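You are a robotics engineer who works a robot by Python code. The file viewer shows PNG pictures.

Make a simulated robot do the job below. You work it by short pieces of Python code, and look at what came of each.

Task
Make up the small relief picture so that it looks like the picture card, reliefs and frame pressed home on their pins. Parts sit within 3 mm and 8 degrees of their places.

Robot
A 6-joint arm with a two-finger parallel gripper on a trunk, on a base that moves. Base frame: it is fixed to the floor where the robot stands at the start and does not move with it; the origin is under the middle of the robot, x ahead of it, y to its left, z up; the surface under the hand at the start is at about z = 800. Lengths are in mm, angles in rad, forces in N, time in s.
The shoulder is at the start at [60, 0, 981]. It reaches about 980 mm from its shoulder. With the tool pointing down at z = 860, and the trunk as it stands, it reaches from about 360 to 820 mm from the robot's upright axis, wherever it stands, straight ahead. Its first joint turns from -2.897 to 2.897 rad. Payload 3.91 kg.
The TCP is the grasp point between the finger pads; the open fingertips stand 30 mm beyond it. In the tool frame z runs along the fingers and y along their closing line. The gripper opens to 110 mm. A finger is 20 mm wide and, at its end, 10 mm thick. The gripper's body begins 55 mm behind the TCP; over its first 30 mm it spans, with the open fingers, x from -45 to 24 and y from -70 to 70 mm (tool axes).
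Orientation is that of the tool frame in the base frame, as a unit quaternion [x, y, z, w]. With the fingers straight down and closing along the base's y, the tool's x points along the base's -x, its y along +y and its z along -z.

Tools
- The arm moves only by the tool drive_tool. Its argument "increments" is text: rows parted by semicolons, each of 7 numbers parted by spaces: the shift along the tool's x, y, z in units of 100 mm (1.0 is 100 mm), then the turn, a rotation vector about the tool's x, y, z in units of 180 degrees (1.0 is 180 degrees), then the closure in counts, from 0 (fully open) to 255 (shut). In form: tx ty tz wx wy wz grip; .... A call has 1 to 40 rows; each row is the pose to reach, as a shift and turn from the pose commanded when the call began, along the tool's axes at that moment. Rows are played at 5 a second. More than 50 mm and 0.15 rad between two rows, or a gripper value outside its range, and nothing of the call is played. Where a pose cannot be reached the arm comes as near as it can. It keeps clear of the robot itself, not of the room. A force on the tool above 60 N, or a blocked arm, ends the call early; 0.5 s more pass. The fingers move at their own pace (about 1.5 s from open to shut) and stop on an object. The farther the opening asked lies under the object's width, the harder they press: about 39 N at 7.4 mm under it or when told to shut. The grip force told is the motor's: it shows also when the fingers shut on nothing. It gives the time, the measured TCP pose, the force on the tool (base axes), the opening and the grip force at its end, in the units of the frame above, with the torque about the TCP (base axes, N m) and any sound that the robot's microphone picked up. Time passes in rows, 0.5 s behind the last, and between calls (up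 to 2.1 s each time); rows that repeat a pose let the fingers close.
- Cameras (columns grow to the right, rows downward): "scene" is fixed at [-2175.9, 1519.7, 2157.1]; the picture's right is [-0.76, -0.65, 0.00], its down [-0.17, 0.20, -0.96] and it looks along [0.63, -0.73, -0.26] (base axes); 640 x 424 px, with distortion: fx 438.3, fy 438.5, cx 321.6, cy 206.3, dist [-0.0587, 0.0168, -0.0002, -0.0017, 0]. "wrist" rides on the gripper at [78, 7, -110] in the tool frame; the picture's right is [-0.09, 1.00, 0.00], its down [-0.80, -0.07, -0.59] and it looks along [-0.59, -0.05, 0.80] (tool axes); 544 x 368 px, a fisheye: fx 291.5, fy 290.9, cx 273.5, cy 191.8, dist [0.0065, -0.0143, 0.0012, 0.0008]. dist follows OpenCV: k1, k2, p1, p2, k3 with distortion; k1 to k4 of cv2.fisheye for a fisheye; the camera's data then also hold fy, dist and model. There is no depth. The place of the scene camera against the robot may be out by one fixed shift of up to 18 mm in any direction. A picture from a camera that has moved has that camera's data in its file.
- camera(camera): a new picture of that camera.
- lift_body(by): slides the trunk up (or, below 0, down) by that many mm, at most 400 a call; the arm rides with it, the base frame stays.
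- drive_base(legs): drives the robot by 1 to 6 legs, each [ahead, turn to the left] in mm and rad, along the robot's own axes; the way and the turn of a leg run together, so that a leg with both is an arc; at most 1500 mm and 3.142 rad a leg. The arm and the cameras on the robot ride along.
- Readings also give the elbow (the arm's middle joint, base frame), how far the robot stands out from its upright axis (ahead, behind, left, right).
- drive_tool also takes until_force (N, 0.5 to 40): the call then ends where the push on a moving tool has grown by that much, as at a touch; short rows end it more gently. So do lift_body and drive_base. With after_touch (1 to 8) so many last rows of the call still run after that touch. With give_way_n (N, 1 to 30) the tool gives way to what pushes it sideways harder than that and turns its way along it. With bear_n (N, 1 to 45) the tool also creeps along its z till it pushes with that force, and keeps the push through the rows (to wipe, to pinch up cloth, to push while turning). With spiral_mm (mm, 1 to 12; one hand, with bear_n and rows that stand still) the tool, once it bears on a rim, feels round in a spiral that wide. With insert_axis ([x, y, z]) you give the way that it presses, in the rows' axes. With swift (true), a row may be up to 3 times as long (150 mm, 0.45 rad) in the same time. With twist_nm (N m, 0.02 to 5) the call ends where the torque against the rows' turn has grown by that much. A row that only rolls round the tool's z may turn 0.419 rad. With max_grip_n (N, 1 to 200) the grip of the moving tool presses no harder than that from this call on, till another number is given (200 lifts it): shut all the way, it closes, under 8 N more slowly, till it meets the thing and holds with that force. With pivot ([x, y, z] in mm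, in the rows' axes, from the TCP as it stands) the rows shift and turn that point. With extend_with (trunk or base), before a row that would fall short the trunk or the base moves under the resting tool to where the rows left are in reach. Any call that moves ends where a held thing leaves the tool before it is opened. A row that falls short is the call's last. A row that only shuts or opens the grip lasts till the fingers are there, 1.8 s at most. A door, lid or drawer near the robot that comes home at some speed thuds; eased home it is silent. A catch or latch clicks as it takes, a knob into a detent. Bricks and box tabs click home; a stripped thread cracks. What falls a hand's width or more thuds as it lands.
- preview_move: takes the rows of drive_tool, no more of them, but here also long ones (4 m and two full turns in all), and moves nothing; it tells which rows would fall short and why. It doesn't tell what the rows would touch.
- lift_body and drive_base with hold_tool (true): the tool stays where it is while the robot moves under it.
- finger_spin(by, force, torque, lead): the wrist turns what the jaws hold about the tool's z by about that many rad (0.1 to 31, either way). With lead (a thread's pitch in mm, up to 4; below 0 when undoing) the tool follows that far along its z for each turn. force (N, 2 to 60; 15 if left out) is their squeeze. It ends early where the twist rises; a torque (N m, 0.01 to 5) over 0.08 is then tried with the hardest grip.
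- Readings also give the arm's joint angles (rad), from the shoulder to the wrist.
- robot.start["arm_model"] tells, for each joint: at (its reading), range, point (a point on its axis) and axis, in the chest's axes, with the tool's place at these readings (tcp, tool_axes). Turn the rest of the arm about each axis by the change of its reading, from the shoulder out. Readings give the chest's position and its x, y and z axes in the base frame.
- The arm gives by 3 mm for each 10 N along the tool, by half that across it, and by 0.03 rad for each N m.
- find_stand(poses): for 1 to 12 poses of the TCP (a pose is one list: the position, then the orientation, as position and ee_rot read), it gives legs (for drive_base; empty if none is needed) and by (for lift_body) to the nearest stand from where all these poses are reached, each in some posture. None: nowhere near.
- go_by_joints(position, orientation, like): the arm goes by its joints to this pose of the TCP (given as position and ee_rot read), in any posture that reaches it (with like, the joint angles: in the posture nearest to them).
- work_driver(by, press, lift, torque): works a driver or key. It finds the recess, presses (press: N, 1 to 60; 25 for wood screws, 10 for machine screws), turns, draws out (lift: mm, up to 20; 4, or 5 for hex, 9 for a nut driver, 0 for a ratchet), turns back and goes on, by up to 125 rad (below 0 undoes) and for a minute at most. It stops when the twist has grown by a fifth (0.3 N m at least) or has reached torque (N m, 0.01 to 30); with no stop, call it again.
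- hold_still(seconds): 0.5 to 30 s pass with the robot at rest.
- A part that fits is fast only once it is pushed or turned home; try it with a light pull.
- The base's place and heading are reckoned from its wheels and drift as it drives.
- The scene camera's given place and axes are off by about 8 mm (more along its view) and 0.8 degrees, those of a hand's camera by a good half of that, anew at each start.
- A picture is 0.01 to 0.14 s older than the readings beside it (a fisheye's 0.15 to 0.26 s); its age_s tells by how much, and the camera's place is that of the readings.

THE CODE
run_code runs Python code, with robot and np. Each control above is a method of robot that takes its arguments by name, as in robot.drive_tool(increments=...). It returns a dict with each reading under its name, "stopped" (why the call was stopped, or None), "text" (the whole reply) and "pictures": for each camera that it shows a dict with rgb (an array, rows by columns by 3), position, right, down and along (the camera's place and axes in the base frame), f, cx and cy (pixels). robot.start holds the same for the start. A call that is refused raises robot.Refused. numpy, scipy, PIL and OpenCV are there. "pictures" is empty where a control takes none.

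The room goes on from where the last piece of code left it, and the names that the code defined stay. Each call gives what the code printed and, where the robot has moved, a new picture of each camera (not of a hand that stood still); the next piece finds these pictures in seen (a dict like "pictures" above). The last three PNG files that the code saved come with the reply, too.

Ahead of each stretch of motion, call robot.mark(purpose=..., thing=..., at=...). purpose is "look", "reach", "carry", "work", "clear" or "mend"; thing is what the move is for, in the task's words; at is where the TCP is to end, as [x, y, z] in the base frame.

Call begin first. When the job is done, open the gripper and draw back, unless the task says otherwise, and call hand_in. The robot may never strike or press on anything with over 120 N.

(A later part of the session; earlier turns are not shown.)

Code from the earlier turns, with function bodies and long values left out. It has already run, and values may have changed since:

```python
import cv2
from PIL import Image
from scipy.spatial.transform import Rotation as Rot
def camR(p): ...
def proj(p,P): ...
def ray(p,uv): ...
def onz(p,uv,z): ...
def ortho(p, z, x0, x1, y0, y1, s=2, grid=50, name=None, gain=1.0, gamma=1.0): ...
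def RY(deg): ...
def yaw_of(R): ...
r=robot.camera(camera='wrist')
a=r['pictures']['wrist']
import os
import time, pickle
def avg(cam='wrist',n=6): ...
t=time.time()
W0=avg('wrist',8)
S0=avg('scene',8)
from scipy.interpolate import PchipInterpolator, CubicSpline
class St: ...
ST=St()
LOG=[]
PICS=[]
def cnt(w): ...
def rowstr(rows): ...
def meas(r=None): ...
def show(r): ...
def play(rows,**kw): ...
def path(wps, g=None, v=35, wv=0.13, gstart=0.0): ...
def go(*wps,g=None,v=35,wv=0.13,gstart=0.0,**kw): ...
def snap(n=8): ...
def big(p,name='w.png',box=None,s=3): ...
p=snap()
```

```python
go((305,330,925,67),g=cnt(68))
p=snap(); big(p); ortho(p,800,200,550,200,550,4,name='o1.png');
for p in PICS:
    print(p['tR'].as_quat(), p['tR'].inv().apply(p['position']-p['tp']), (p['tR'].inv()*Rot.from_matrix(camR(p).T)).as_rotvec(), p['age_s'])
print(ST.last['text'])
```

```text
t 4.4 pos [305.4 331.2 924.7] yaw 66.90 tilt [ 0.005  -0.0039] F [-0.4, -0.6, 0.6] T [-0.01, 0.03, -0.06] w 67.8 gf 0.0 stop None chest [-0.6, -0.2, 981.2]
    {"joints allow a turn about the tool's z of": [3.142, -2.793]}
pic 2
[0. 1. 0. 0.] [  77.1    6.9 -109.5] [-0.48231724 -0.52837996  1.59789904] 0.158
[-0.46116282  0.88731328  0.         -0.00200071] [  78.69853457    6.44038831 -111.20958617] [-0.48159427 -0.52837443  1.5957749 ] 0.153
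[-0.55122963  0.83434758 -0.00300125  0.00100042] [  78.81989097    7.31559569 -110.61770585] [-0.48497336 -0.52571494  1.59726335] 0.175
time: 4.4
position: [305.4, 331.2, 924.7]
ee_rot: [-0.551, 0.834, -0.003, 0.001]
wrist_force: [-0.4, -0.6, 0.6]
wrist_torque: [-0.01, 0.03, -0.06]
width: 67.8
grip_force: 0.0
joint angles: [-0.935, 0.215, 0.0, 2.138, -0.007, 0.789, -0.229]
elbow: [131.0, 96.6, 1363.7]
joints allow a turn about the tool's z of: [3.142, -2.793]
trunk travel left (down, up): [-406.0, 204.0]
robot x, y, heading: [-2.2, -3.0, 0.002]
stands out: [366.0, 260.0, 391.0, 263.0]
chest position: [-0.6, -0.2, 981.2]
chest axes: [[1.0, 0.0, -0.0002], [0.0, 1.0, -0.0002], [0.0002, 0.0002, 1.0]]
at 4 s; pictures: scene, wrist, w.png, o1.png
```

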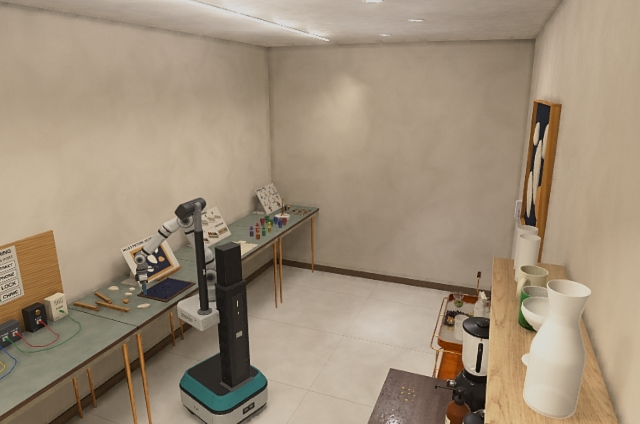

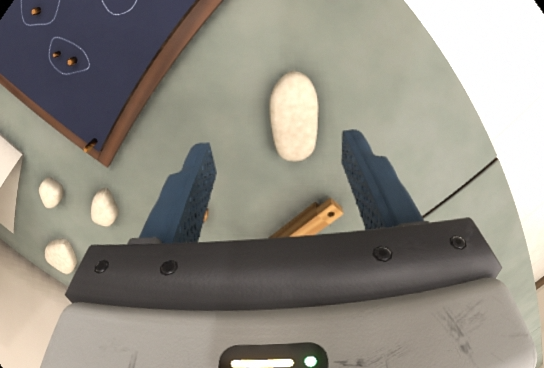

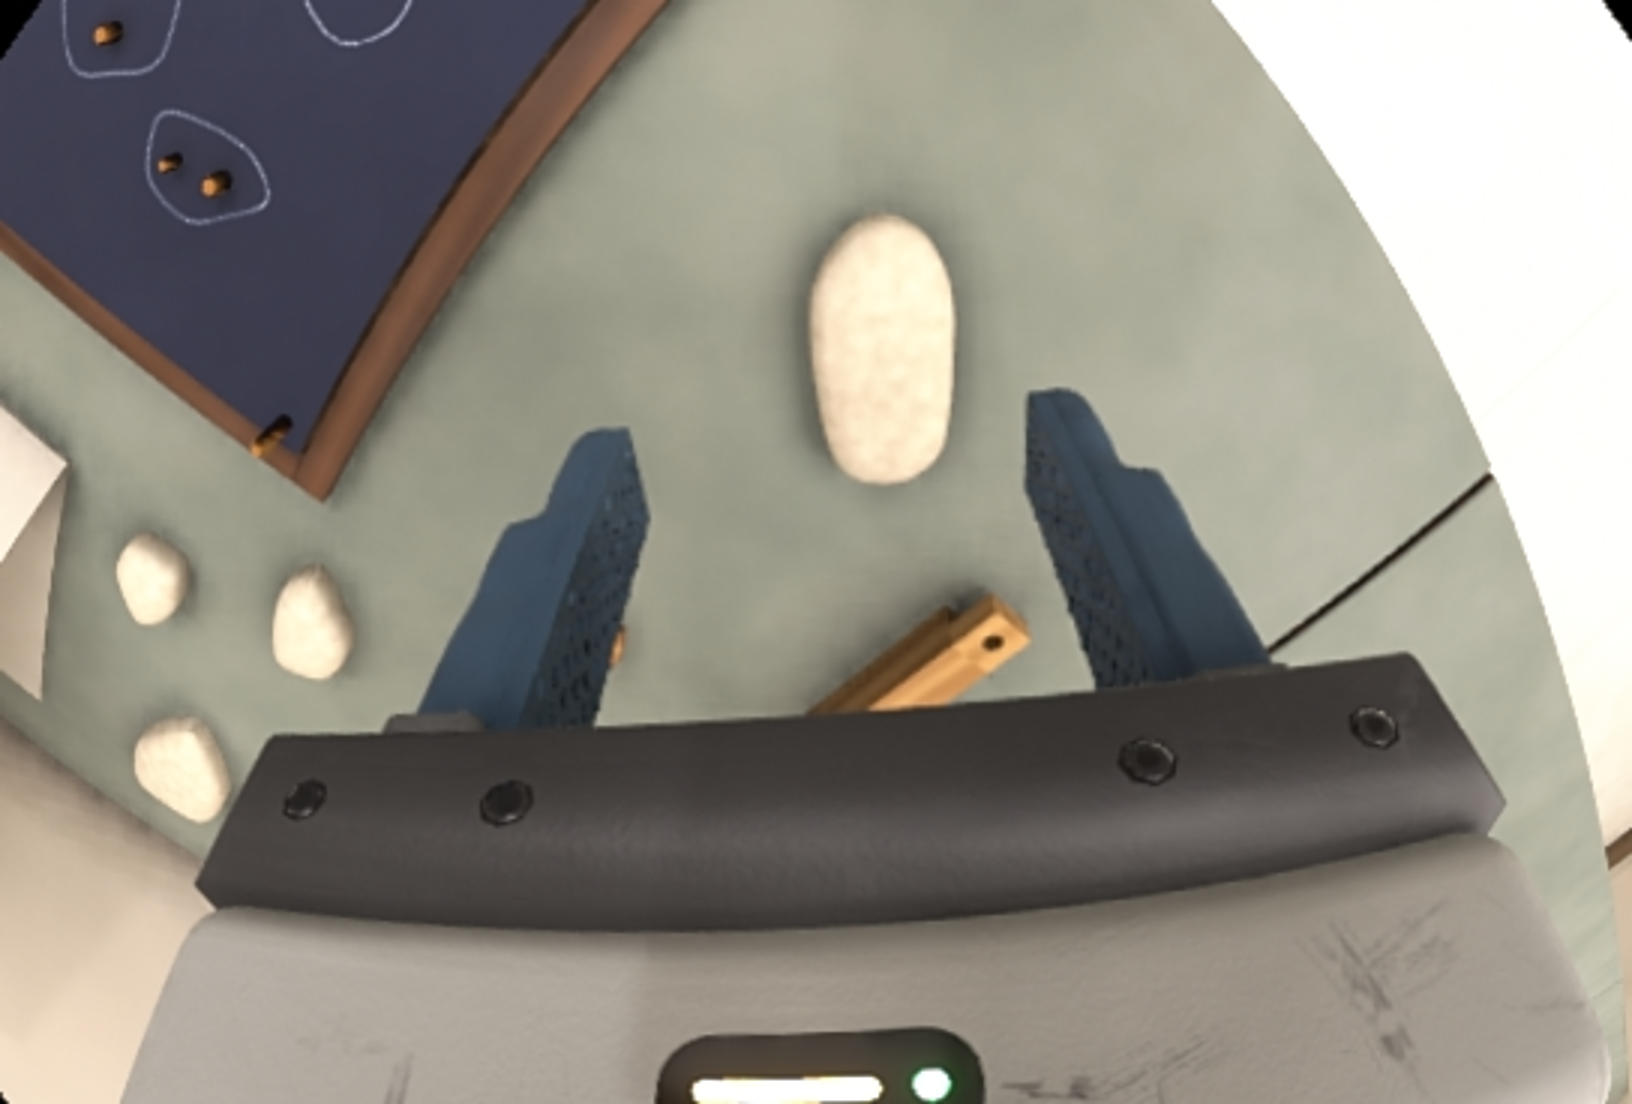

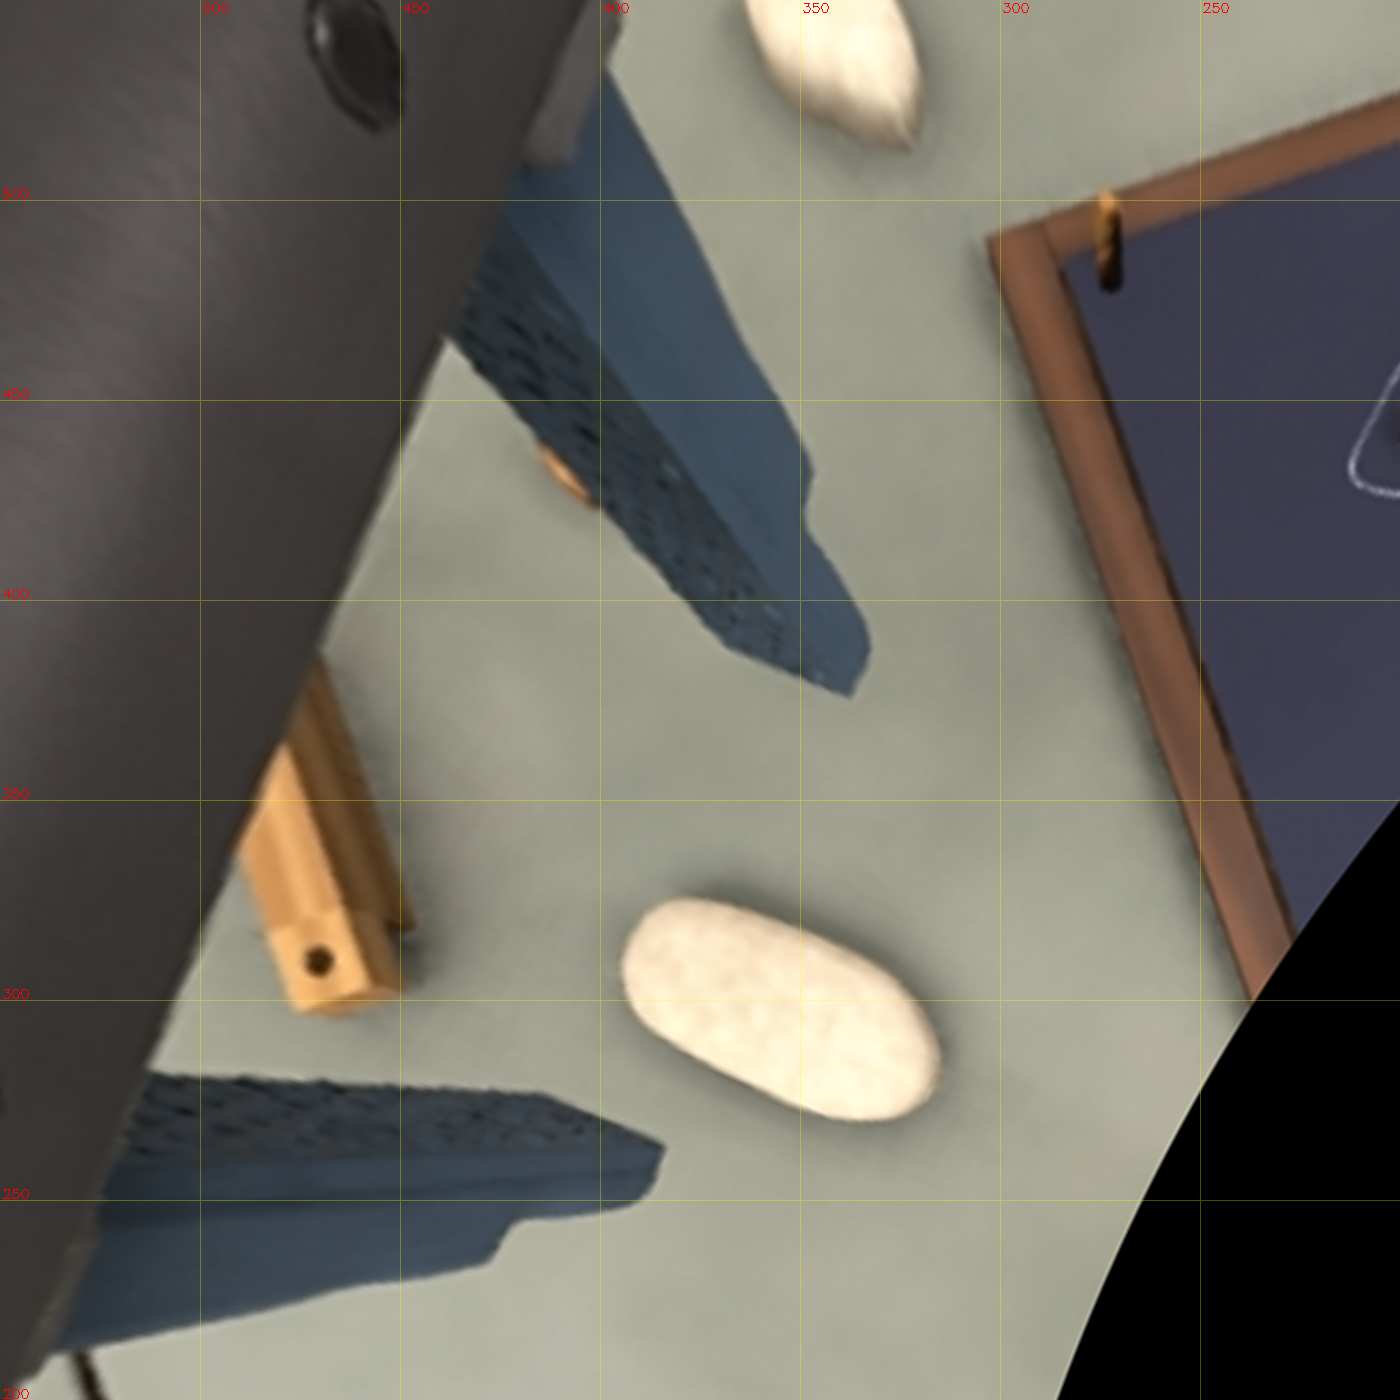

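```python
AM=robot.start['arm_model']
def FK(q,r):
    p=np.array(AM['tcp'],float); R=Rot.from_matrix(np.array(AM['tool_axes']).T)
    for j in range(6,-1,-1):
        ax=np.array(AM['axis'][j],float)
        if np.linalg.norm(ax)<.5: continue
        Rj=Rot.from_rotvec(ax/np.linalg.norm(ax)*(q[j]-AM['at'][j])); c=np.array(AM['point'][j])
        p=c+Rj.apply(p-c); R=Rj*R
    C=Rot.from_matrix(np.array(r['chest axes']).T)
    return np.array(r['chest position'])+C.apply(p), C*R
for p,r in zip(PICS,[robot.start]+LOG):
    fp,fR=FK(p['q'],r); p['fp'],p['fR']=fp,fR
    print(np.round(fp-p['tp'],2), np.round((fR*p['tR'].inv()).as_rotvec(),4), np.round(fR.inv().apply(p['position']-fp),2), np.round((fR.inv()*Rot.from_matrix(camR(p).T)).as_rotvec(),4))
HE_t=np.array([78,7,-110.]); HE_R=Rot.from_rotvec([-0.4830,-0.5275,1.597])
def mkcam(pos,R,base=None):
    c=dict(base or W0); M=R.as_matrix(); c['position']=np.array(pos,float); c['right'],c['down'],c['along']=M[:,0],M[:,1],M[:,2]; return c
tc=mkcam(HE_t,HE_R)
def draw(p,curves=(),pts=(),box=None,s=4,name='w.png',gain=1,ret=False):
    x0,y0,x1,y1=box or (0,0,544,368)
    im=cv2.resize(p['rgb'][y0:y1,x0:x1],None,fx=s,fy=s,interpolation=cv2.INTER_CUBIC)
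    if gain!=1: im=np.clip(im.astype(float)*gain,0,255).astype(np.uint8)
    T=lambda a:((np.asarray(a,float)-[x0,y0]+.5)*s-.5)
    cols=[(255,0,0),(0,255,0),(0,200,255),(255,0,255),(255,255,0)]
    for i,c in enumerate(curves): cv2.polylines(im,[np.round(T(c)*16).astype(np.int32)],False,cols[i%5],1,cv2.LINE_AA,4)
    for q in pts:
        a=np.round(T(q)*16).astype(int); cv2.circle(im,(int(a[0]),int(a[1])),32,(255,0,0),-1,cv2.LINE_AA,4)
    if ret: return im
    Image.fromarray(im).save(name)
ims=[]
for p in (PICS[0],PICS[2]):
    w=p['width']/2
    cs=[proj(tc,[[10,s*w,-40],[10,s*w,0],[10,s*w,30],[-10,s*w,30],[-10,s*w,0],[-10,s*w,-20]]) for s in(-1,1)]
    ims.append(draw(p,cs,box=(110,110,450,250),s=5,gain=1.3,ret=True))
Image.fromarray(np.vstack(ims)).save('w.png')
```

```text
[-0.37  0.12  0.18] [-0.      0.0003  0.0001] [  76.77    6.79 -109.29] [-0.4826 -0.5286  1.5979]
[-0.73 -1.1   0.24] [-0.0002 -0.0029  0.0005] [  77.21    6.23 -111.1 ] [-0.4822 -0.5255  1.5973]
[-0.97 -1.18  0.29] [0.0005 0.0014 0.0013] [  77.35    7.15 -110.32] [-0.4837 -0.5273  1.598 ]
at 4 s; pictures: w.png
```

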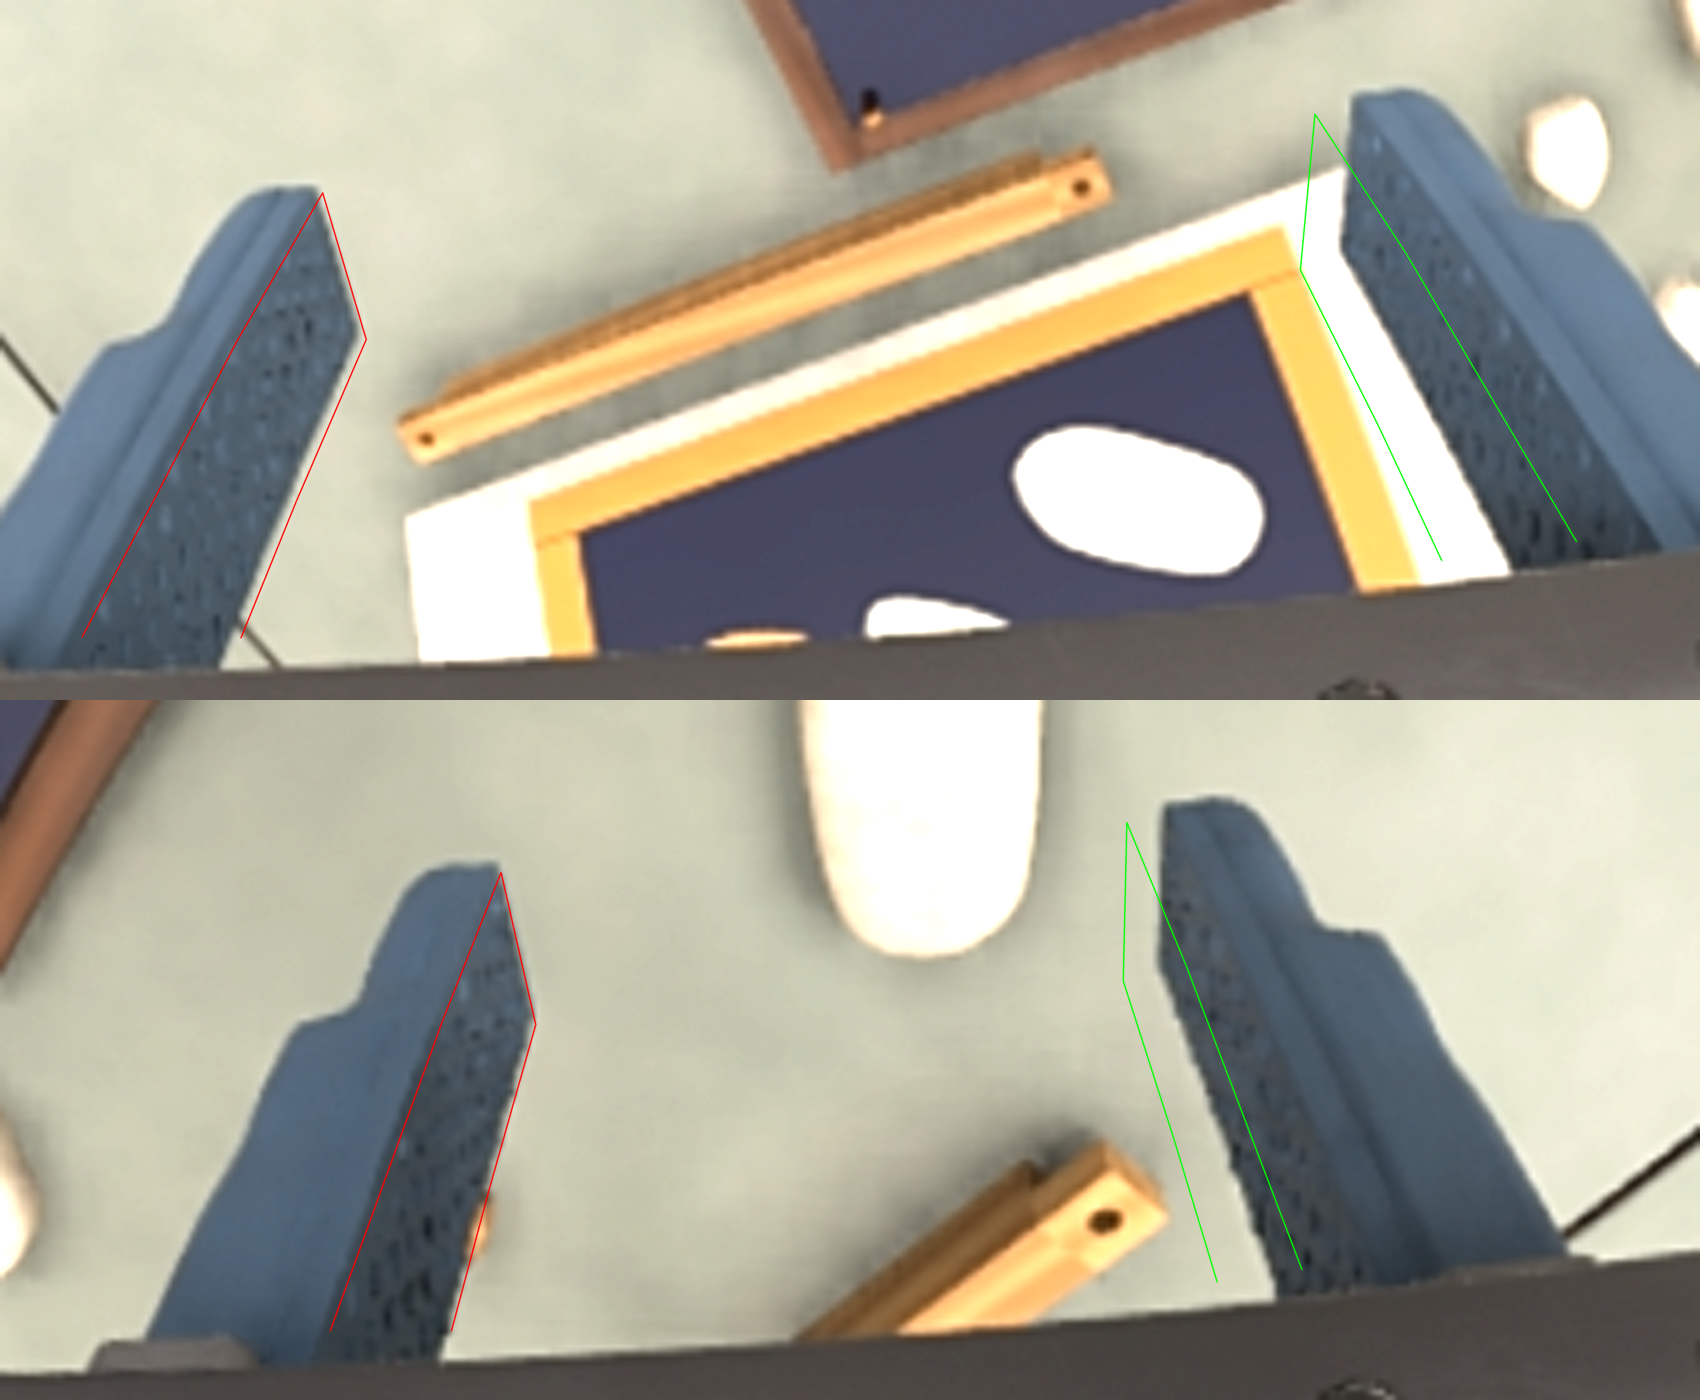

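```python
from scipy import ndimage as ndi
PAR={}; PRI={}
def setp(k,v,sig=None):
    PAR[k]=np.array(v,float).ravel()
    if sig is not None: PRI[k]=(PAR[k].copy(),np.broadcast_to(np.array(sig,float),PAR[k].shape).copy())
setp('he',np.zeros(6),[3,3,3,7,7,7])   # mm, mrad
setp('fing',[0,10,30],[1.,.5,.5])
def prep(p):
    # tool pose prior: mean of the TCP reading and the one implied by the camera data
    Rc=Rot.from_matrix(camR(p).T)*HE_R.inv()
    R=Rot.concatenate([Rc,Rc,p['tR']]).mean()
    p['p0']=.5*(p['tp']+p['position']-R.apply(HE_t)); p['R0']=R
    setp('c%d'%p['id'],np.zeros(6),[.5,.5,.5,1.5,1.5,1.5])
    p['sp']=[ndi.spline_filter(p['f32'][...,c].astype(float),3) for c in range(3)]
for p in PICS: prep(p)
def tool(p,P=PAR):
    c=P['c%d'%p['id']]; return p['p0']+c[:3],Rot.from_rotvec(c[3:]*1e-3)*p['R0']
def tcam(P=PAR):
    h=P['he']; return mkcam(HE_t+h[:3],Rot.from_rotvec(h[3:]*1e-3)*HE_R,INTR)
INTR={k:W0[k] for k in('f','fy','cx','cy','dist','model')}
def cam(p,P=PAR):
    t,R=tool(p,P); h=P['he']
    c=mkcam(t+R.apply(HE_t+h[:3]),R*Rot.from_rotvec(h[3:]*1e-3)*HE_R,INTR); c['rgb']=p['rgb']; return c
def samp(p,uv):
    return np.stack([ndi.map_coordinates(p['sp'][c],[uv[...,1],uv[...,0]],order=3,prefilter=False,mode='nearest') for c in range(3)],-1)
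def tri(obs):
    A=0;b=0
    for i,uv in obs:
        c=cam(PICS[i]); d=ray(c,uv)[0]; M=np.eye(3)-np.outer(d,d); A=A+M; b=b+M@c['position']
    X=np.linalg.solve(A,b); return X,[np.round(proj(cam(PICS[i]),X)-uv,2) for i,uv in obs]
def blob(p,uv,r=3,dark=True):
    uv=np.array(uv,float)
    for it in range(5):
        g=np.stack(np.meshgrid(np.arange(-r,r+.01,.25),np.arange(-r,r+.01,.25)),-1); m=np.linalg.norm(g,axis=-1)<=r
        v=samp(p,uv+g)[...,0]; v=-v if dark else v
        ring=m&(np.linalg.norm(g,axis=-1)>r*.75); th=.5*(np.median(v[ring])+v[m].max())
        lab,n=ndi.label((v>th)&m); k=lab[np.unravel_index(np.argmax(np.where(np.linalg.norm(g,axis=-1)<=r*.6,v,-1e9)),v.shape)]
        w=np.clip(v-th,0,None)*(lab==k); uv=uv+(g*w[...,None]).sum((0,1))/w.sum()
    return uv
f3=lambda x,y:np.array([(x+.5)/3-.5,(y+.5)/3-.5])
PTS={'L1a':[(0,blob(PICS[0],f3(978,441))),(1,blob(PICS[1],f3(406,503),4))],
 'L2a':[(0,blob(PICS[0],f3(1548,9),2.5)),(1,blob(PICS[1],f3(1316,649))),(2,blob(PICS[2],f3(993,642),5))]}
for k,o in PTS.items(): print(k,tri(o))
for o in ([(0,f3(1322,255)),(1,f3(885,640)),(2,f3(324,501))],[(0,f3(832,433)),(1,f3(291,364))],[(0,f3(1174,161)),(1,f3(833,448)),(2,f3(210,187))],[(0,f3(1143,179)),(1,f3(786,434)),(2,f3(165,165))],[(0,f3(1300,239)),(1,f3(872,620)),(2,f3(257,450))],[(0,f3(1286,232)),(1,f3(872,596)),(2,f3(284,423))]): print(tri(o))
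```

```text
L1a (array([575.69115604,  94.56560248, 835.3351912 ]), [array([-0.17, -0.05]), array([0.11, 0.2 ])])
L2a (array([303.37569588, 441.74268228, 830.82033262]), [array([-0.34,  0.08]), array([0.04, 1.08]), array([ 0.77, -1.25])])
(array([476.99943093, 300.66339039, 812.33436868]), [array([-0.2 ,  0.46]), array([0.61, 0.64]), array([ 0.17, -1.18])])
(array([569.43327278,  15.35549664, 824.3457951 ]), [array([-0.32, -0.15]), array([0.13, 0.42])])
(array([426.49239815, 200.24622727, 823.53869713]), [array([0.1, 1. ]), array([0.61, 0.94]), array([ 0.83, -2.54])])
(array([436.61750522, 183.71873017, 822.77883263]), [array([-0.01,  0.96]), array([0.75, 0.79]), array([ 0.63, -2.11])])
(array([462.46569544, 270.89063028, 836.11496169]), [array([-0.18,  0.82]), array([1.01, 0.54]), array([ 0.13, -1.51])])
(array([462.61473646, 271.16804618, 818.93499481]), [array([-0.2 ,  0.32]), array([0.42, 0.69]), array([ 0.26, -1.08])])
at 4 s; pictures: none, as the robot has not moved
```

```python
def r2(a): c,s=np.cos(a),np.sin(a); return np.array([[c,-s],[s,c]])
setp('board',[412,120,814,np.radians(19.2)*1e3])
setp('rim',[140,110,150,120,3,10],[10,10,10,10,3,5])  # inner half y(long), inner half x, outer half y, outer half x, rim height, board thickness
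def b2w(X,P=PAR):
    b=P['board']; X=np.asarray(X,float)
    if X.shape[-1]==2: X=np.concatenate([X,np.zeros(X.shape[:-1]+(1,))],-1)
    return np.concatenate([X[...,:2]@r2(b[3]*1e-3).T+b[:2],X[...,2:]+b[2]],-1)
def w2b(X,P=PAR):
    b=P['board']; X=np.asarray(X,float)
    return np.concatenate([(X[...,:2]-b[:2])@r2(b[3]*1e-3),X[...,2:]-b[2]],-1)
NF=12
def fb(ph,n=NF): return np.concatenate([np.ones((len(ph),1))]+[np.c_[np.cos(k*ph),np.sin(k*ph)] for k in range(1,n+1)],1)
OC={}; 
p=PICS[1]; c=cam(p)
ph=np.linspace(0,2*np.pi,120,endpoint=False)
for k,uv in {'A':(711,275),'E':(930,258),'C':(808,433),'B':(511,298),'D':(582,130)}.items():
    OC[k]=w2b(onz(c,f3(*uv),814))[0,:2]
    rr=np.arange(12,{'A':48,'E':44}.get(k,30),.1)
    G=OC[k]+rr[None,:,None]*np.c_[np.cos(ph),np.sin(ph)][:,None,:]
    v=samp(p,proj(c,b2w(G)))[...,2]; bg=np.median(v)
    R_=[]
    for row in v:
        i=np.argmax(row>bg+25); R_.append(rr[i+np.argmax(row[i:i+20])])
    R_=np.array(R_); w=np.ones(len(ph))
    for it in range(10):
        co=np.linalg.lstsq(fb(ph)*w[:,None],R_*w,rcond=None)[0]; e=fb(ph)@co-R_; w=1/np.sqrt(1+(e/.5)**2)
    setp('o'+k,co); PRI['o'+k]=(co.copy(),np.ones(len(co))*3); print(k,OC[k],np.median(np.abs(e)),np.abs(e).max())
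def outl(k,ph,P=PAR): return OC[k]+(fb(ph)@P['o'+k])[:,None]*np.c_[np.cos(ph),np.sin(ph)]
def gmask(p):
    # True where the gripper does not hide the scene
    m=np.ones((368,544),np.uint8); tc=tcam(); w=p['width']/2
    cv2.fillPoly(m,[np.array([[36,368],[44,322],[60,295],[72,236],[260,236],[490,211],[506,268],[503,276],[532,300],[543,368]],np.int32)],0)
    for s in(-1,1):
        for (za,zb,th) in((30.5,8,11.5),(9,-60,21)):
            V=np.array([[x,s*y,z] for x in(-11,11) for y in(w-.5,w+th) for z in np.linspace(za,zb,5)])
            cv2.fillConvexPoly(m,cv2.convexHull(np.round(proj(tc,V)).astype(np.int32)),0)
    m[:2]=0;m[:,:2]=0;m[:,-2:]=0
    yy,xx=np.mgrid[:368,:544]; m[np.hypot(xx-273.5,yy-191.8)>316]=0
    if 'hide' in p: m[p['hide']]=0
    return cv2.erode(m,np.ones((3,3),np.uint8))>0
def vis(m,uv):
    u=np.round(uv).astype(int); ok=(u[:,0]>=0)&(u[:,0]<544)&(u[:,1]>=0)&(u[:,1]<368)
    return ok&m[np.clip(u[:,1],0,367),np.clip(u[:,0],0,543)]
def navy(v): return (v[...,2]>v[...,0]*1.08)&(v[...,2]>v[...,1]*1.1)&(v[...,2]<150)&(v[...,1]<v[...,0]*1.22)
def search(p,uv,n,kind,rng):
    t=np.arange(-rng-3,rng+3.01,.1); V=samp(p,uv[:,None,:]+t[None,:,None]*n[:,None,:]); N=np.arange(len(uv))
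    inner=np.abs(t)<=rng
    if kind in('ridge','valley'):
        g=V.mean(-1)*(1 if kind=='ridge' else -1); s=-ndi.gaussian_filter1d(g,6,axis=1,order=2,truncate=6)*100
    elif kind=='rin':   # navy -> brown along +n
        g=V[...,0]*.3+V[...,1]*.59+V[...,2]*.11+.5*(V[...,0]-V[...,2]); s=ndi.gaussian_filter1d(g,5,axis=1,order=1)*10
    elif kind in('up','down'):
        g=V@[.3,.59,.11]; s=ndi.gaussian_filter1d(g,5,axis=1,order=1)*(10 if kind=='up' else -10)
    elif kind=='any':
        g=V@[.3,.59,.11]; s=np.abs(ndi.gaussian_filter1d(g,5,axis=1,order=1))*10
    i=np.argmax(np.where(inner,s,-1e9),1); st=s[N,i]; ok=np.abs(t[i])<rng-.15
    a=V[N,i-28]; b=V[N,i+28]
    if kind=='ridge': ok&=(st>10)&navy(a)&navy(b)
    elif kind=='rin': ok&=(st>5)&navy(a)&(b[:,0]>b[:,2]*1.2)
    else: ok&=st>6
    return uv+t[i][:,None]*n,ok,a,b
def normals(f,s,eps):
    a=f(s); d=f(s+eps)-f(s-eps); d/=np.linalg.norm(d,axis=1)[:,None]; return a,np.c_[d[:,1],-d[:,0]]
BLK={}
def curve_block(key,p,f3d,s,kind,names,rng,sig,orient=None,mask=None,test=None,intool=False,eps=1e-3):
    getc=(lambda P:tcam(P)) if intool else (lambda P:cam(p,P))
    c=getc(PAR); uv,n=normals(lambda s:proj(c,f3d(s,PAR)),s,eps)
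    if orient is not None:
        o=proj(c,f3d(s,PAR)+orient)-uv; n=n*np.sign((o*n).sum(1))[:,None]
    ok=np.ones(len(s),bool) if mask is None else vis(mask,uv)&vis(mask,uv+2*n)&vis(mask,uv-2*n)
    BLK.pop(key,None)
    if ok.sum()<3: return 0
    s=s[ok];uv=uv[ok];n=n[ok]
    m,ok,a,b=search(p,uv,n,kind,rng)
    if test: ok&=test(a,b)
    if ok.sum()<3: return 0
    s=s[ok];m=m[ok];n=n[ok]
    BLK[key]=dict(f=lambda P:((proj(getc(P),f3d(s,P))-m)*n).sum(1),names=['he']+([] if intool else ['c%d'%p['id']])+names,sig=sig,m=m,pic=p['id'])
    return len(s)
def add_outlines(p,ks='ABCDE',rng=3):
    m=gmask(p)
    return [curve_block((p['id'],'o'+k),p,lambda s,P,k=k:b2w(outl(k,s,P),P),np.linspace(0,2*np.pi,90,endpoint=False),'ridge',['board','o'+k],rng,.3,mask=m) for k in ks]
def rimline(side,outer,top):
    ax,sg=side
    def f(s,P):
        r=P['rim']; h=np.array([r[3],r[2]] if outer else [r[1],r[0]]); X=np.zeros((len(s),3))
        X[:,ax]=sg*h[ax]; X[:,1-ax]=s*h[1-ax]; X[:,2]=r[4] if top else (-r[5] if outer else 0); return b2w(X,P)
    return f
def add_rim(p,rng=3,sides=((0,1),(0,-1),(1,1),(1,-1))):
    m=gmask(p); cb=w2b(cam(p)['position']); out=[]
    for ax,sg in sides:
        r=PAR['rim']; o=np.zeros(3); o[ax]=sg; o=b2w(o)-b2w(np.zeros(3)); s=np.linspace(-.97,.97,50)
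        if sg*cb[ax]<[r[3],r[2]][ax]:
            out.append(curve_block((p['id'],'ro',ax,sg),p,rimline((ax,sg),1,1),s,'up',['board','rim'],rng,.6,o,m,test=lambda a,b:(a[:,0]>1.2*a[:,1])&(b[:,0]<1.1*b[:,1])))
        else:
            out.append(curve_block((p['id'],'ro',ax,sg),p,rimline((ax,sg),1,0),s,'up',['board','rim'],rng,1.,o,m,test=lambda a,b:(a[:,0]>1.2*a[:,1])&(b[:,0]<1.1*b[:,1])))
        if sg*cb[ax]>[r[1],r[0]][ax]:
            out.append(curve_block((p['id'],'ri',ax,sg),p,rimline((ax,sg),0,1),s,'rin',['board','rim'],rng,1.,o,m))
    return out
def add_fingers(p,rng=3):
    out=[]
    for sg in(-1,1):
        w=p['width']/2
        out.append(curve_block((p['id'],'ft',sg),p,lambda s,P,sg=sg,w=w:np.c_[s,0*s+sg*(w+P['fing'][0]),0*s+P['fing'][2]],np.linspace(-8,8,10),'up',['fing'],rng,.7,np.array([0,-sg,0]),intool=True))
        out.append(curve_block((p['id'],'ff',sg),p,lambda s,P,sg=sg,w=w:np.c_[0*s-P['fing'][1],0*s+sg*(w+P['fing'][0]),s],np.linspace(-12,27,20),'up',['fing'],rng,.7,np.array([0,-sg,0]),intool=True))
        out.append(curve_block((p['id'],'fn',sg),p,lambda s,P,sg=sg,w=w:np.c_[0*s+P['fing'][1],sg*(w+s),0*s+P['fing'][2]],np.linspace(1.5,4,4),'up',['fing'],rng,.7,np.array([1,0,0]),intool=True))
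    return out
def add_point(name,i,uv,sig=.2):
    if name not in PAR: setp(name,tri(PTS[name])[0])
    uv=np.array(uv)
    BLK[(i,name)]=dict(f=lambda P:proj(cam(PICS[i],P),P[name])-uv,names=['he','c%d'%i,name],sig=sig,m=uv[None],pic=i)
def solve(free=None,it=4,verbose=True,keys=None):
    bl=[b for k,b in BLK.items() if keys is None or k in keys]
    if free is None: free=sorted({n for b in bl for n in b['names']})
    bl=[b for b in bl if any(n in free for n in b['names'])]
    off={}; N=0
    for k in free: off[k]=N; N+=len(PAR[k])
    for _ in range(it):
        H=np.eye(N)*1e-6; g=np.zeros(N); allr=[]
        for b in bl:
            r=b['f'](PAR); allr.append(r); idx=[];J=[]
            for k in b['names']:
                if k not in off: continue
                for j in range(len(PAR[k])):
                    PAR[k][j]+=1e-3; J.append((b['f'](PAR)-r)/1e-3); PAR[k][j]-=1e-3; idx.append(off[k]+j)
            J=np.array(J).T; sc=max(b.get('sc',.5),1.5*np.median(np.abs(r))); w=1/(1+(r/sc)**2)/b['sig']**2
            H[np.ix_(idx,idx)]+=J.T@(J*w[:,None]); g[idx]+=J.T@(w*r)
        for k in free:
            if k in PRI:
                i=np.arange(off[k],off[k]+len(PAR[k])); H[i,i]+=1/PRI[k][1]**2; g[i]+=(PAR[k]-PRI[k][0])/PRI[k][1]**2
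        d=-np.linalg.solve(H,g)
        for k in free: PAR[k]+=d[off[k]:off[k]+len(PAR[k])]
    sd=np.sqrt(np.diag(np.linalg.inv(H)))
    if verbose:
        print('median |r| %.3f n %d step %.3f'%(np.median(np.abs(np.concatenate(allr))),sum(map(len,allr)),np.abs(d).max()))
        for k in free:
            if len(PAR[k])<15 and (verbose is True or k in verbose): print(' ',k,np.round(PAR[k],2),'+-',np.round(sd[off[k]:off[k]+len(PAR[k])],2))
np.set_printoptions(suppress=True,linewidth=170)
for p in PICS: print(add_fingers(p,12))
for k,o in PTS.items():
    for i,uv in o: add_point(k,i,uv)
solve()
for rng in(6,3,2):
    for p in PICS: print(add_fingers(p,3),add_outlines(p,rng=rng),add_rim(p,rng=rng+1))
    solve(verbose=rng==2)
def showfit(p,name='w.png',box=None,s=3,gain=1):
    c=cam(p); ph=np.linspace(0,2*np.pi,100)
    cs=[proj(c,b2w(outl(k,ph))) for k in 'ABCDE']+[proj(c,rimline(sd,o,1)(np.linspace(-1,1,30),PAR)) for sd in((0,1),(0,-1),(1,1),(1,-1)) for o in(0,1)]
    draw(p,cs,box=box,s=s,name=name,gain=gain)
for k,b in BLK.items(): r=b['f'](PAR); print(k,len(r),'%.2f %.2f'%(r.mean(),r.std()),end=' | ')
showfit(PICS[1],box=(60,0,460,230),s=4)
```

```text
A [ 3.21145305 -4.7471102 ] 0.0866888371109642 26.351010630919035
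E [-43.87313136  61.55710719] 0.11305954523195894 21.793975628393156
C [42.8730355 60.1855374] 0.1555054033436143 10.771673827749915
B [ 47.98384408 -70.45975681] 0.07495526224138338 1.3827931731905423
D [-24.433669   -72.53501744] 0.06171222683106414 11.715276704478711
[10, 20, 4, 10, 20, 0]
[4, 20, 0, 10, 20, 0]
[10, 20, 4, 10, 20, 0]
median |r| 0.194 n 192 step 0.033
  L1a [584.39  94.08 824.19] +- [2.45 1.09 3.44]
  L2a [309.88 450.95 821.19] +- [0.91 2.99 3.34]
  c0 [-0.09  0.2   0.02  0.34  0.05  1.16] +- [0.47 0.46 0.49 1.3  1.4  1.27]
  c1 [ 0.24 -0.19  0.02  0.04 -0.18 -1.6 ] +- [0.45 0.44 0.49 1.4  1.44 1.2 ]
  c2 [-0.15 -0.01 -0.04 -0.06  0.14  0.16] +- [0.48 0.47 0.47 1.46 1.49 1.49]
  fing [ 1.02  9.91 29.92] +- [0.15 0.12 0.49]
  he [-3.76 -1.69  3.54 -3.85  0.08 11.22] +- [0.44 0.44 0.71 1.89 2.5  2.46]
[10, 20, 4, 10, 20, 4] [90, 88, 85, 90, 42] [47, 0, 29, 31]
[3, 20, 0, 9, 20, 0] [90, 86, 85, 90, 90] [38, 21, 38, 33]
[10, 20, 4, 10, 20, 4] [24, 0, 80, 0, 8] [24, 0, 29, 6, 0]
[10, 20, 4, 10, 20, 4] [90, 90, 82, 90, 43] [49, 0, 29, 50]
[3, 20, 0, 9, 20, 0] [90, 87, 84, 90, 90] [40, 20, 39, 32]
[10, 20, 4, 10, 20, 4] [26, 0, 78, 0, 11] [26, 0, 34, 5, 0]
[10, 20, 4, 10, 20, 4] [90, 90, 85, 90, 43] [49, 0, 29, 50]
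[3, 20, 0, 9, 20, 0] [90, 86, 86, 90, 90] [40, 20, 39, 32]
[10, 20, 4, 10, 20, 4] [25, 0, 86, 0, 11] [26, 0, 37, 5, 0]
median |r| 0.100 n 1487 step 0.001
  L1a [587.35  94.96 820.92] +- [1.49 0.64 2.02]
  L2a [309.95 451.77 820.82] +- [0.62 1.89 2.01]
  board [414.55 117.6  810.28 325.66] +- [0.6  0.48 1.14 1.72]
  c0 [-0.06  0.2   0.27  0.99 -0.53  0.92] +- [0.42 0.42 0.43 1.16 1.25 0.96]
  c1 [ 0.28 -0.12 -0.46  0.12 -0.32 -1.67] +- [0.36 0.36 0.34 1.18 1.18 0.95]
  c2 [-0.23 -0.07  0.2  -0.73 -0.25  0.26] +- [0.42 0.45 0.43 1.28 1.29 1.1 ]
  fing [ 0.99  9.79 29.9 ] +- [0.15 0.09 0.49]
  he [-3.42 -1.84  3.61 -4.02 -2.15 10.04] +- [0.33 0.26 0.69 1.23 1.6  1.47]
  rim [139.64 110.   154.17 126.32  -4.91   8.47] +- [ 0.61 10.    0.41  0.37  0.51  2.63]
(0, 'L1a') 2 0.01 0.01 | (1, 'L1a') 2 -0.01 0.00 | (0, 'L2a') 2 -0.11 0.10 | (1, 'L2a') 2 -0.04 0.12 | (2, 'L2a') 2 0.02 0.00 | (0, 'ft', -1) 10 -0.15 0.13 | (0, 'ff', -1) 20 0.06 0.09 | (0, 'fn', -1) 4 -0.21 0.15 | (0, 'ft', 1) 10 0.04 0.17 | (0, 'ff', 1) 20 0.16 0.11 | (0, 'fn', 1) 4 0.10 0.13 | (0, 'oA') 90 -0.02 0.14 | (0, 'oB') 90 0.04 0.13 | (0, 'oC') 85 -0.01 0.12 | (0, 'oD') 90 -0.01 0.11 | (0, 'oE') 43 0.03 0.12 | (0, 'ro', 0, 1) 49 0.02 0.18 | (0, 'ro', 1, 1) 29 0.04 0.13 | (0, 'ro', 1, -1) 50 -0.07 0.20 | (1, 'ft', -1) 3 0.94 0.31 | (1, 'ff', -1) 20 -0.31 0.23 | (1, 'ft', 1) 9 -0.38 0.26 | (1, 'ff', 1) 20 -0.33 0.18 | (1, 'oA') 90 0.02 0.15 | (1, 'oB') 86 -0.03 0.11 | (1, 'oC') 86 0.01 0.16 | (1, 'oD') 90 0.01 0.10 | (1, 'oE') 90 -0.00 0.16 | (1, 'ro', 0, 1) 40 -0.04 0.19 | (1, 'ro', 0, -1) 20 -0.01 0.13 | (1, 'ro', 1, 1) 39 0.00 0.17 | (1, 'ro', 1, -1) 32 0.04 0.13 | (2, 'ft', -1) 10 0.02 0.11 | (2, 'ff', -1) 20 0.04 0.41 | (2, 'fn', -1) 4 -0.02 0.13 | (2, 'ft', 1) 10 0.16 0.15 | (2, 'ff', 1) 20 0.15 0.22 | (2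, 'fn', 1) 4 0.11 0.16 | (2, 'oA') 25 -0.03 0.12 | (2, 'oC') 86 -0.00 0.11 | (2, 'oE') 11 -0.03 0.15 | (2, 'ro', 0, 1) 26 0.02 0.12 | (2, 'ro', 1, 1) 37 -0.01 0.20 | (2, 'ri', 1, 1) 5 0.01 0.12 |
at 4 s; pictures: w.png
```

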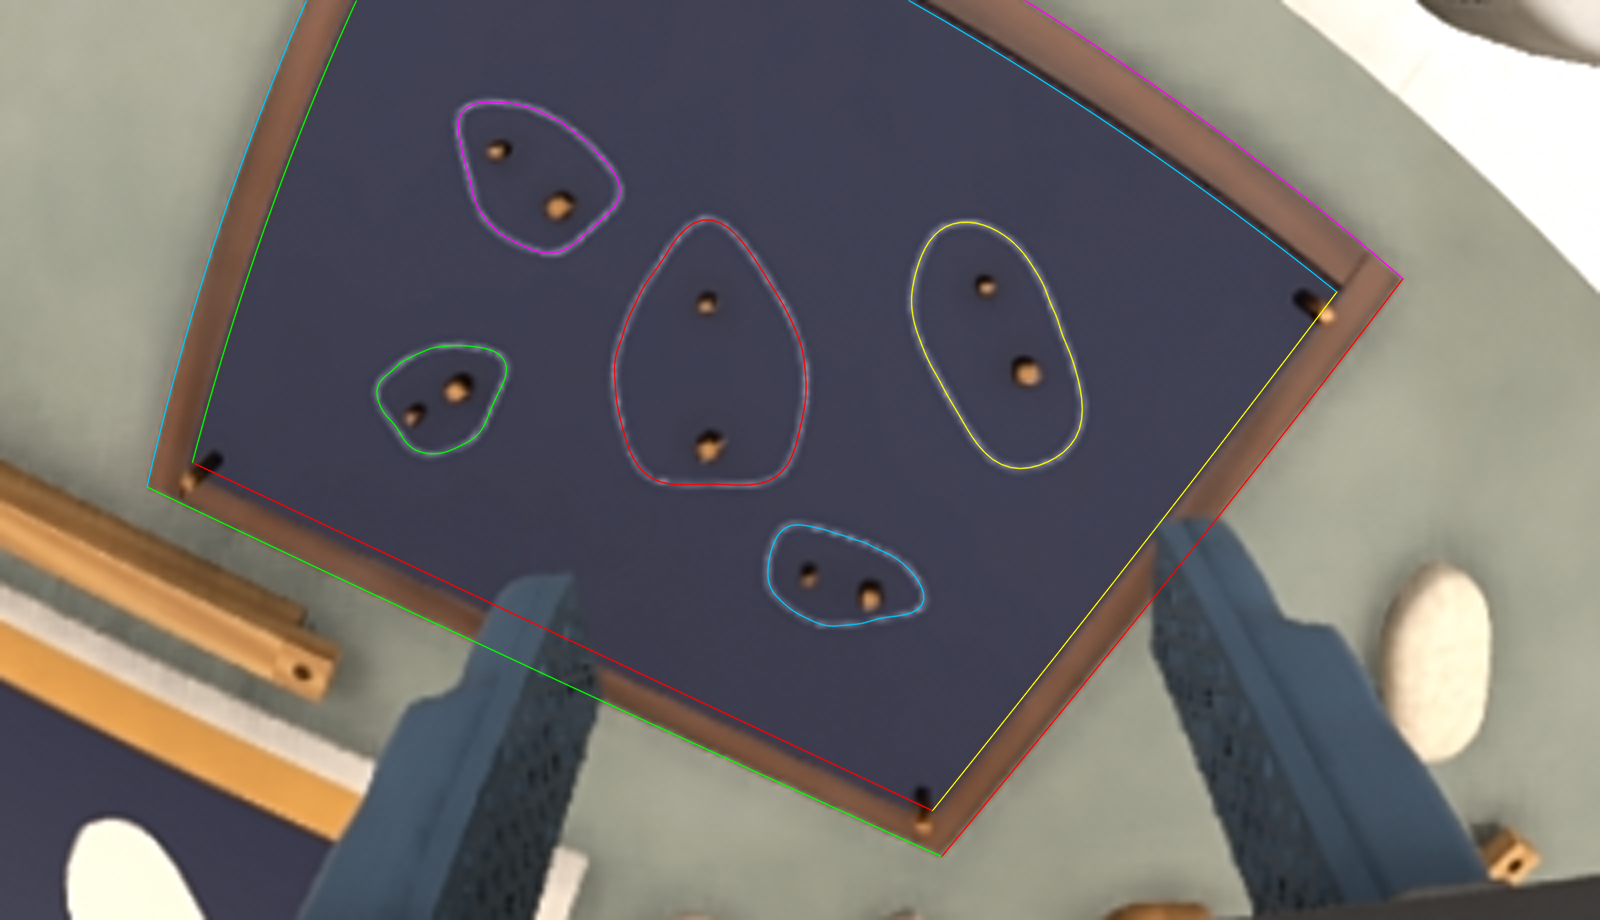

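```python
setp('crad',[414.55,117.6,805.4,325.66]); PRI.pop('rim',None)
setp('rim',[126.3,154.2]); setp('bsz',[112,140])
def rimline(side,outer,top=1):
    ax,sg=side
    def f(s,P):
        h=P['rim'] if outer else P['bsz']; X=np.zeros((len(s),3))
        X[:,ax]=sg*h[ax]; X[:,1-ax]=s*h[1-ax]; return b2w(X,{'board':P['crad']} if outer else P)
    return f
def add_rim(p,rng=3,sides=((0,1),(0,-1),(1,1),(1,-1))):
    m=gmask(p); cb=w2b(cam(p)['position']); out=[]
    for ax,sg in sides:
        BLK.pop((p['id'],'ro',ax,sg),None); BLK.pop((p['id'],'ri',ax,sg),None)
        o=np.zeros(3); o[ax]=sg; o=b2w(o)-b2w(np.zeros(3)); s=np.linspace(-.97,.97,50)
        if sg*cb[ax]<PAR['rim'][ax]:
            out.append(curve_block((p['id'],'ro',ax,sg),p,rimline((ax,sg),1),s,'up',['crad','rim'],rng,.6,o,m,test=lambda a,b:(a[:,0]>1.2*a[:,1])&(b[:,0]<1.1*b[:,1])))
        if sg*cb[ax]<PAR['bsz'][ax]-40:
            out.append(curve_block((p['id'],'ri',ax,sg),p,rimline((ax,sg),0),s,'up',['board','bsz'],rng,.8,o,m,test=lambda a,b:navy(a)&(b[:,0]>1.2*b[:,2])))
    return out
for rng in(3,2):
    for p in PICS: print(add_outlines(p,rng=rng),add_rim(p,rng=rng))
    solve(verbose=rng==2)
RP={'A':(672,368),'B':(586,285),'C':(528,342),'D':(445,397),'E':(297,354)}
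tiles=[]
for i,ks in((0,'ABCD'),(1,'E'),(2,'ABC')):
    for k in ks:
        u=np.round(proj(cam(PICS[i]),[*RP[k],808])).astype(int)
        tiles.append(draw(PICS[i],box=(u[0]-25,u[1]-28,u[0]+25,u[1]+28),s=8,ret=True))
Image.fromarray(np.vstack([np.hstack(tiles[:4]),np.hstack(tiles[4:])])).save('w.png')
```

```text
[90, 90, 86, 90, 43] [49, 47, 0, 29, 28, 50, 46]
[90, 86, 86, 90, 90] [40, 36, 20, 39, 39, 32, 32]
[25, 0, 86, 0, 11] [26, 24, 0, 0, 0]
[90, 90, 86, 90, 45] [50, 47, 0, 29, 28, 50, 47]
[90, 86, 86, 90, 90] [40, 38, 20, 39, 41, 32, 34]
[25, 0, 87, 0, 12] [26, 24, 0, 0, 0]
median |r| 0.103 n 1710 step 0.005
  L1a [587.11  94.69 821.25] +- [1.48 0.63 2.02]
  L2a [310.09 452.35 819.98] +- [0.62 1.93 2.04]
  board [415.48 117.4  810.27 326.61] +- [0.91 0.52 1.14 2.06]
  bsz [110.05 139.06] +- [0.81 0.34]
  c0 [-0.02  0.17  0.22  1.08 -0.8   0.9 ] +- [0.42 0.42 0.43 1.15 1.23 0.96]
  c1 [ 0.28 -0.07 -0.42 -0.17 -0.35 -1.92] +- [0.36 0.36 0.34 1.17 1.16 0.96]
  c2 [-0.26 -0.09  0.21 -0.81 -0.2   0.42] +- [0.42 0.45 0.43 1.27 1.27 1.12]
  crad [414.55 117.39 805.39 325.16] +- [0.59 0.48 1.27 1.73]
  fing [ 0.98  9.79 29.9 ] +- [0.15 0.09 0.49]
  he [-3.51 -1.75  3.6  -3.61 -1.62 10.45] +- [0.33 0.26 0.69 1.22 1.55 1.46]
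  rim [126.29 154.13] +- [0.38 0.43]
at 4 s; pictures: w.png
```

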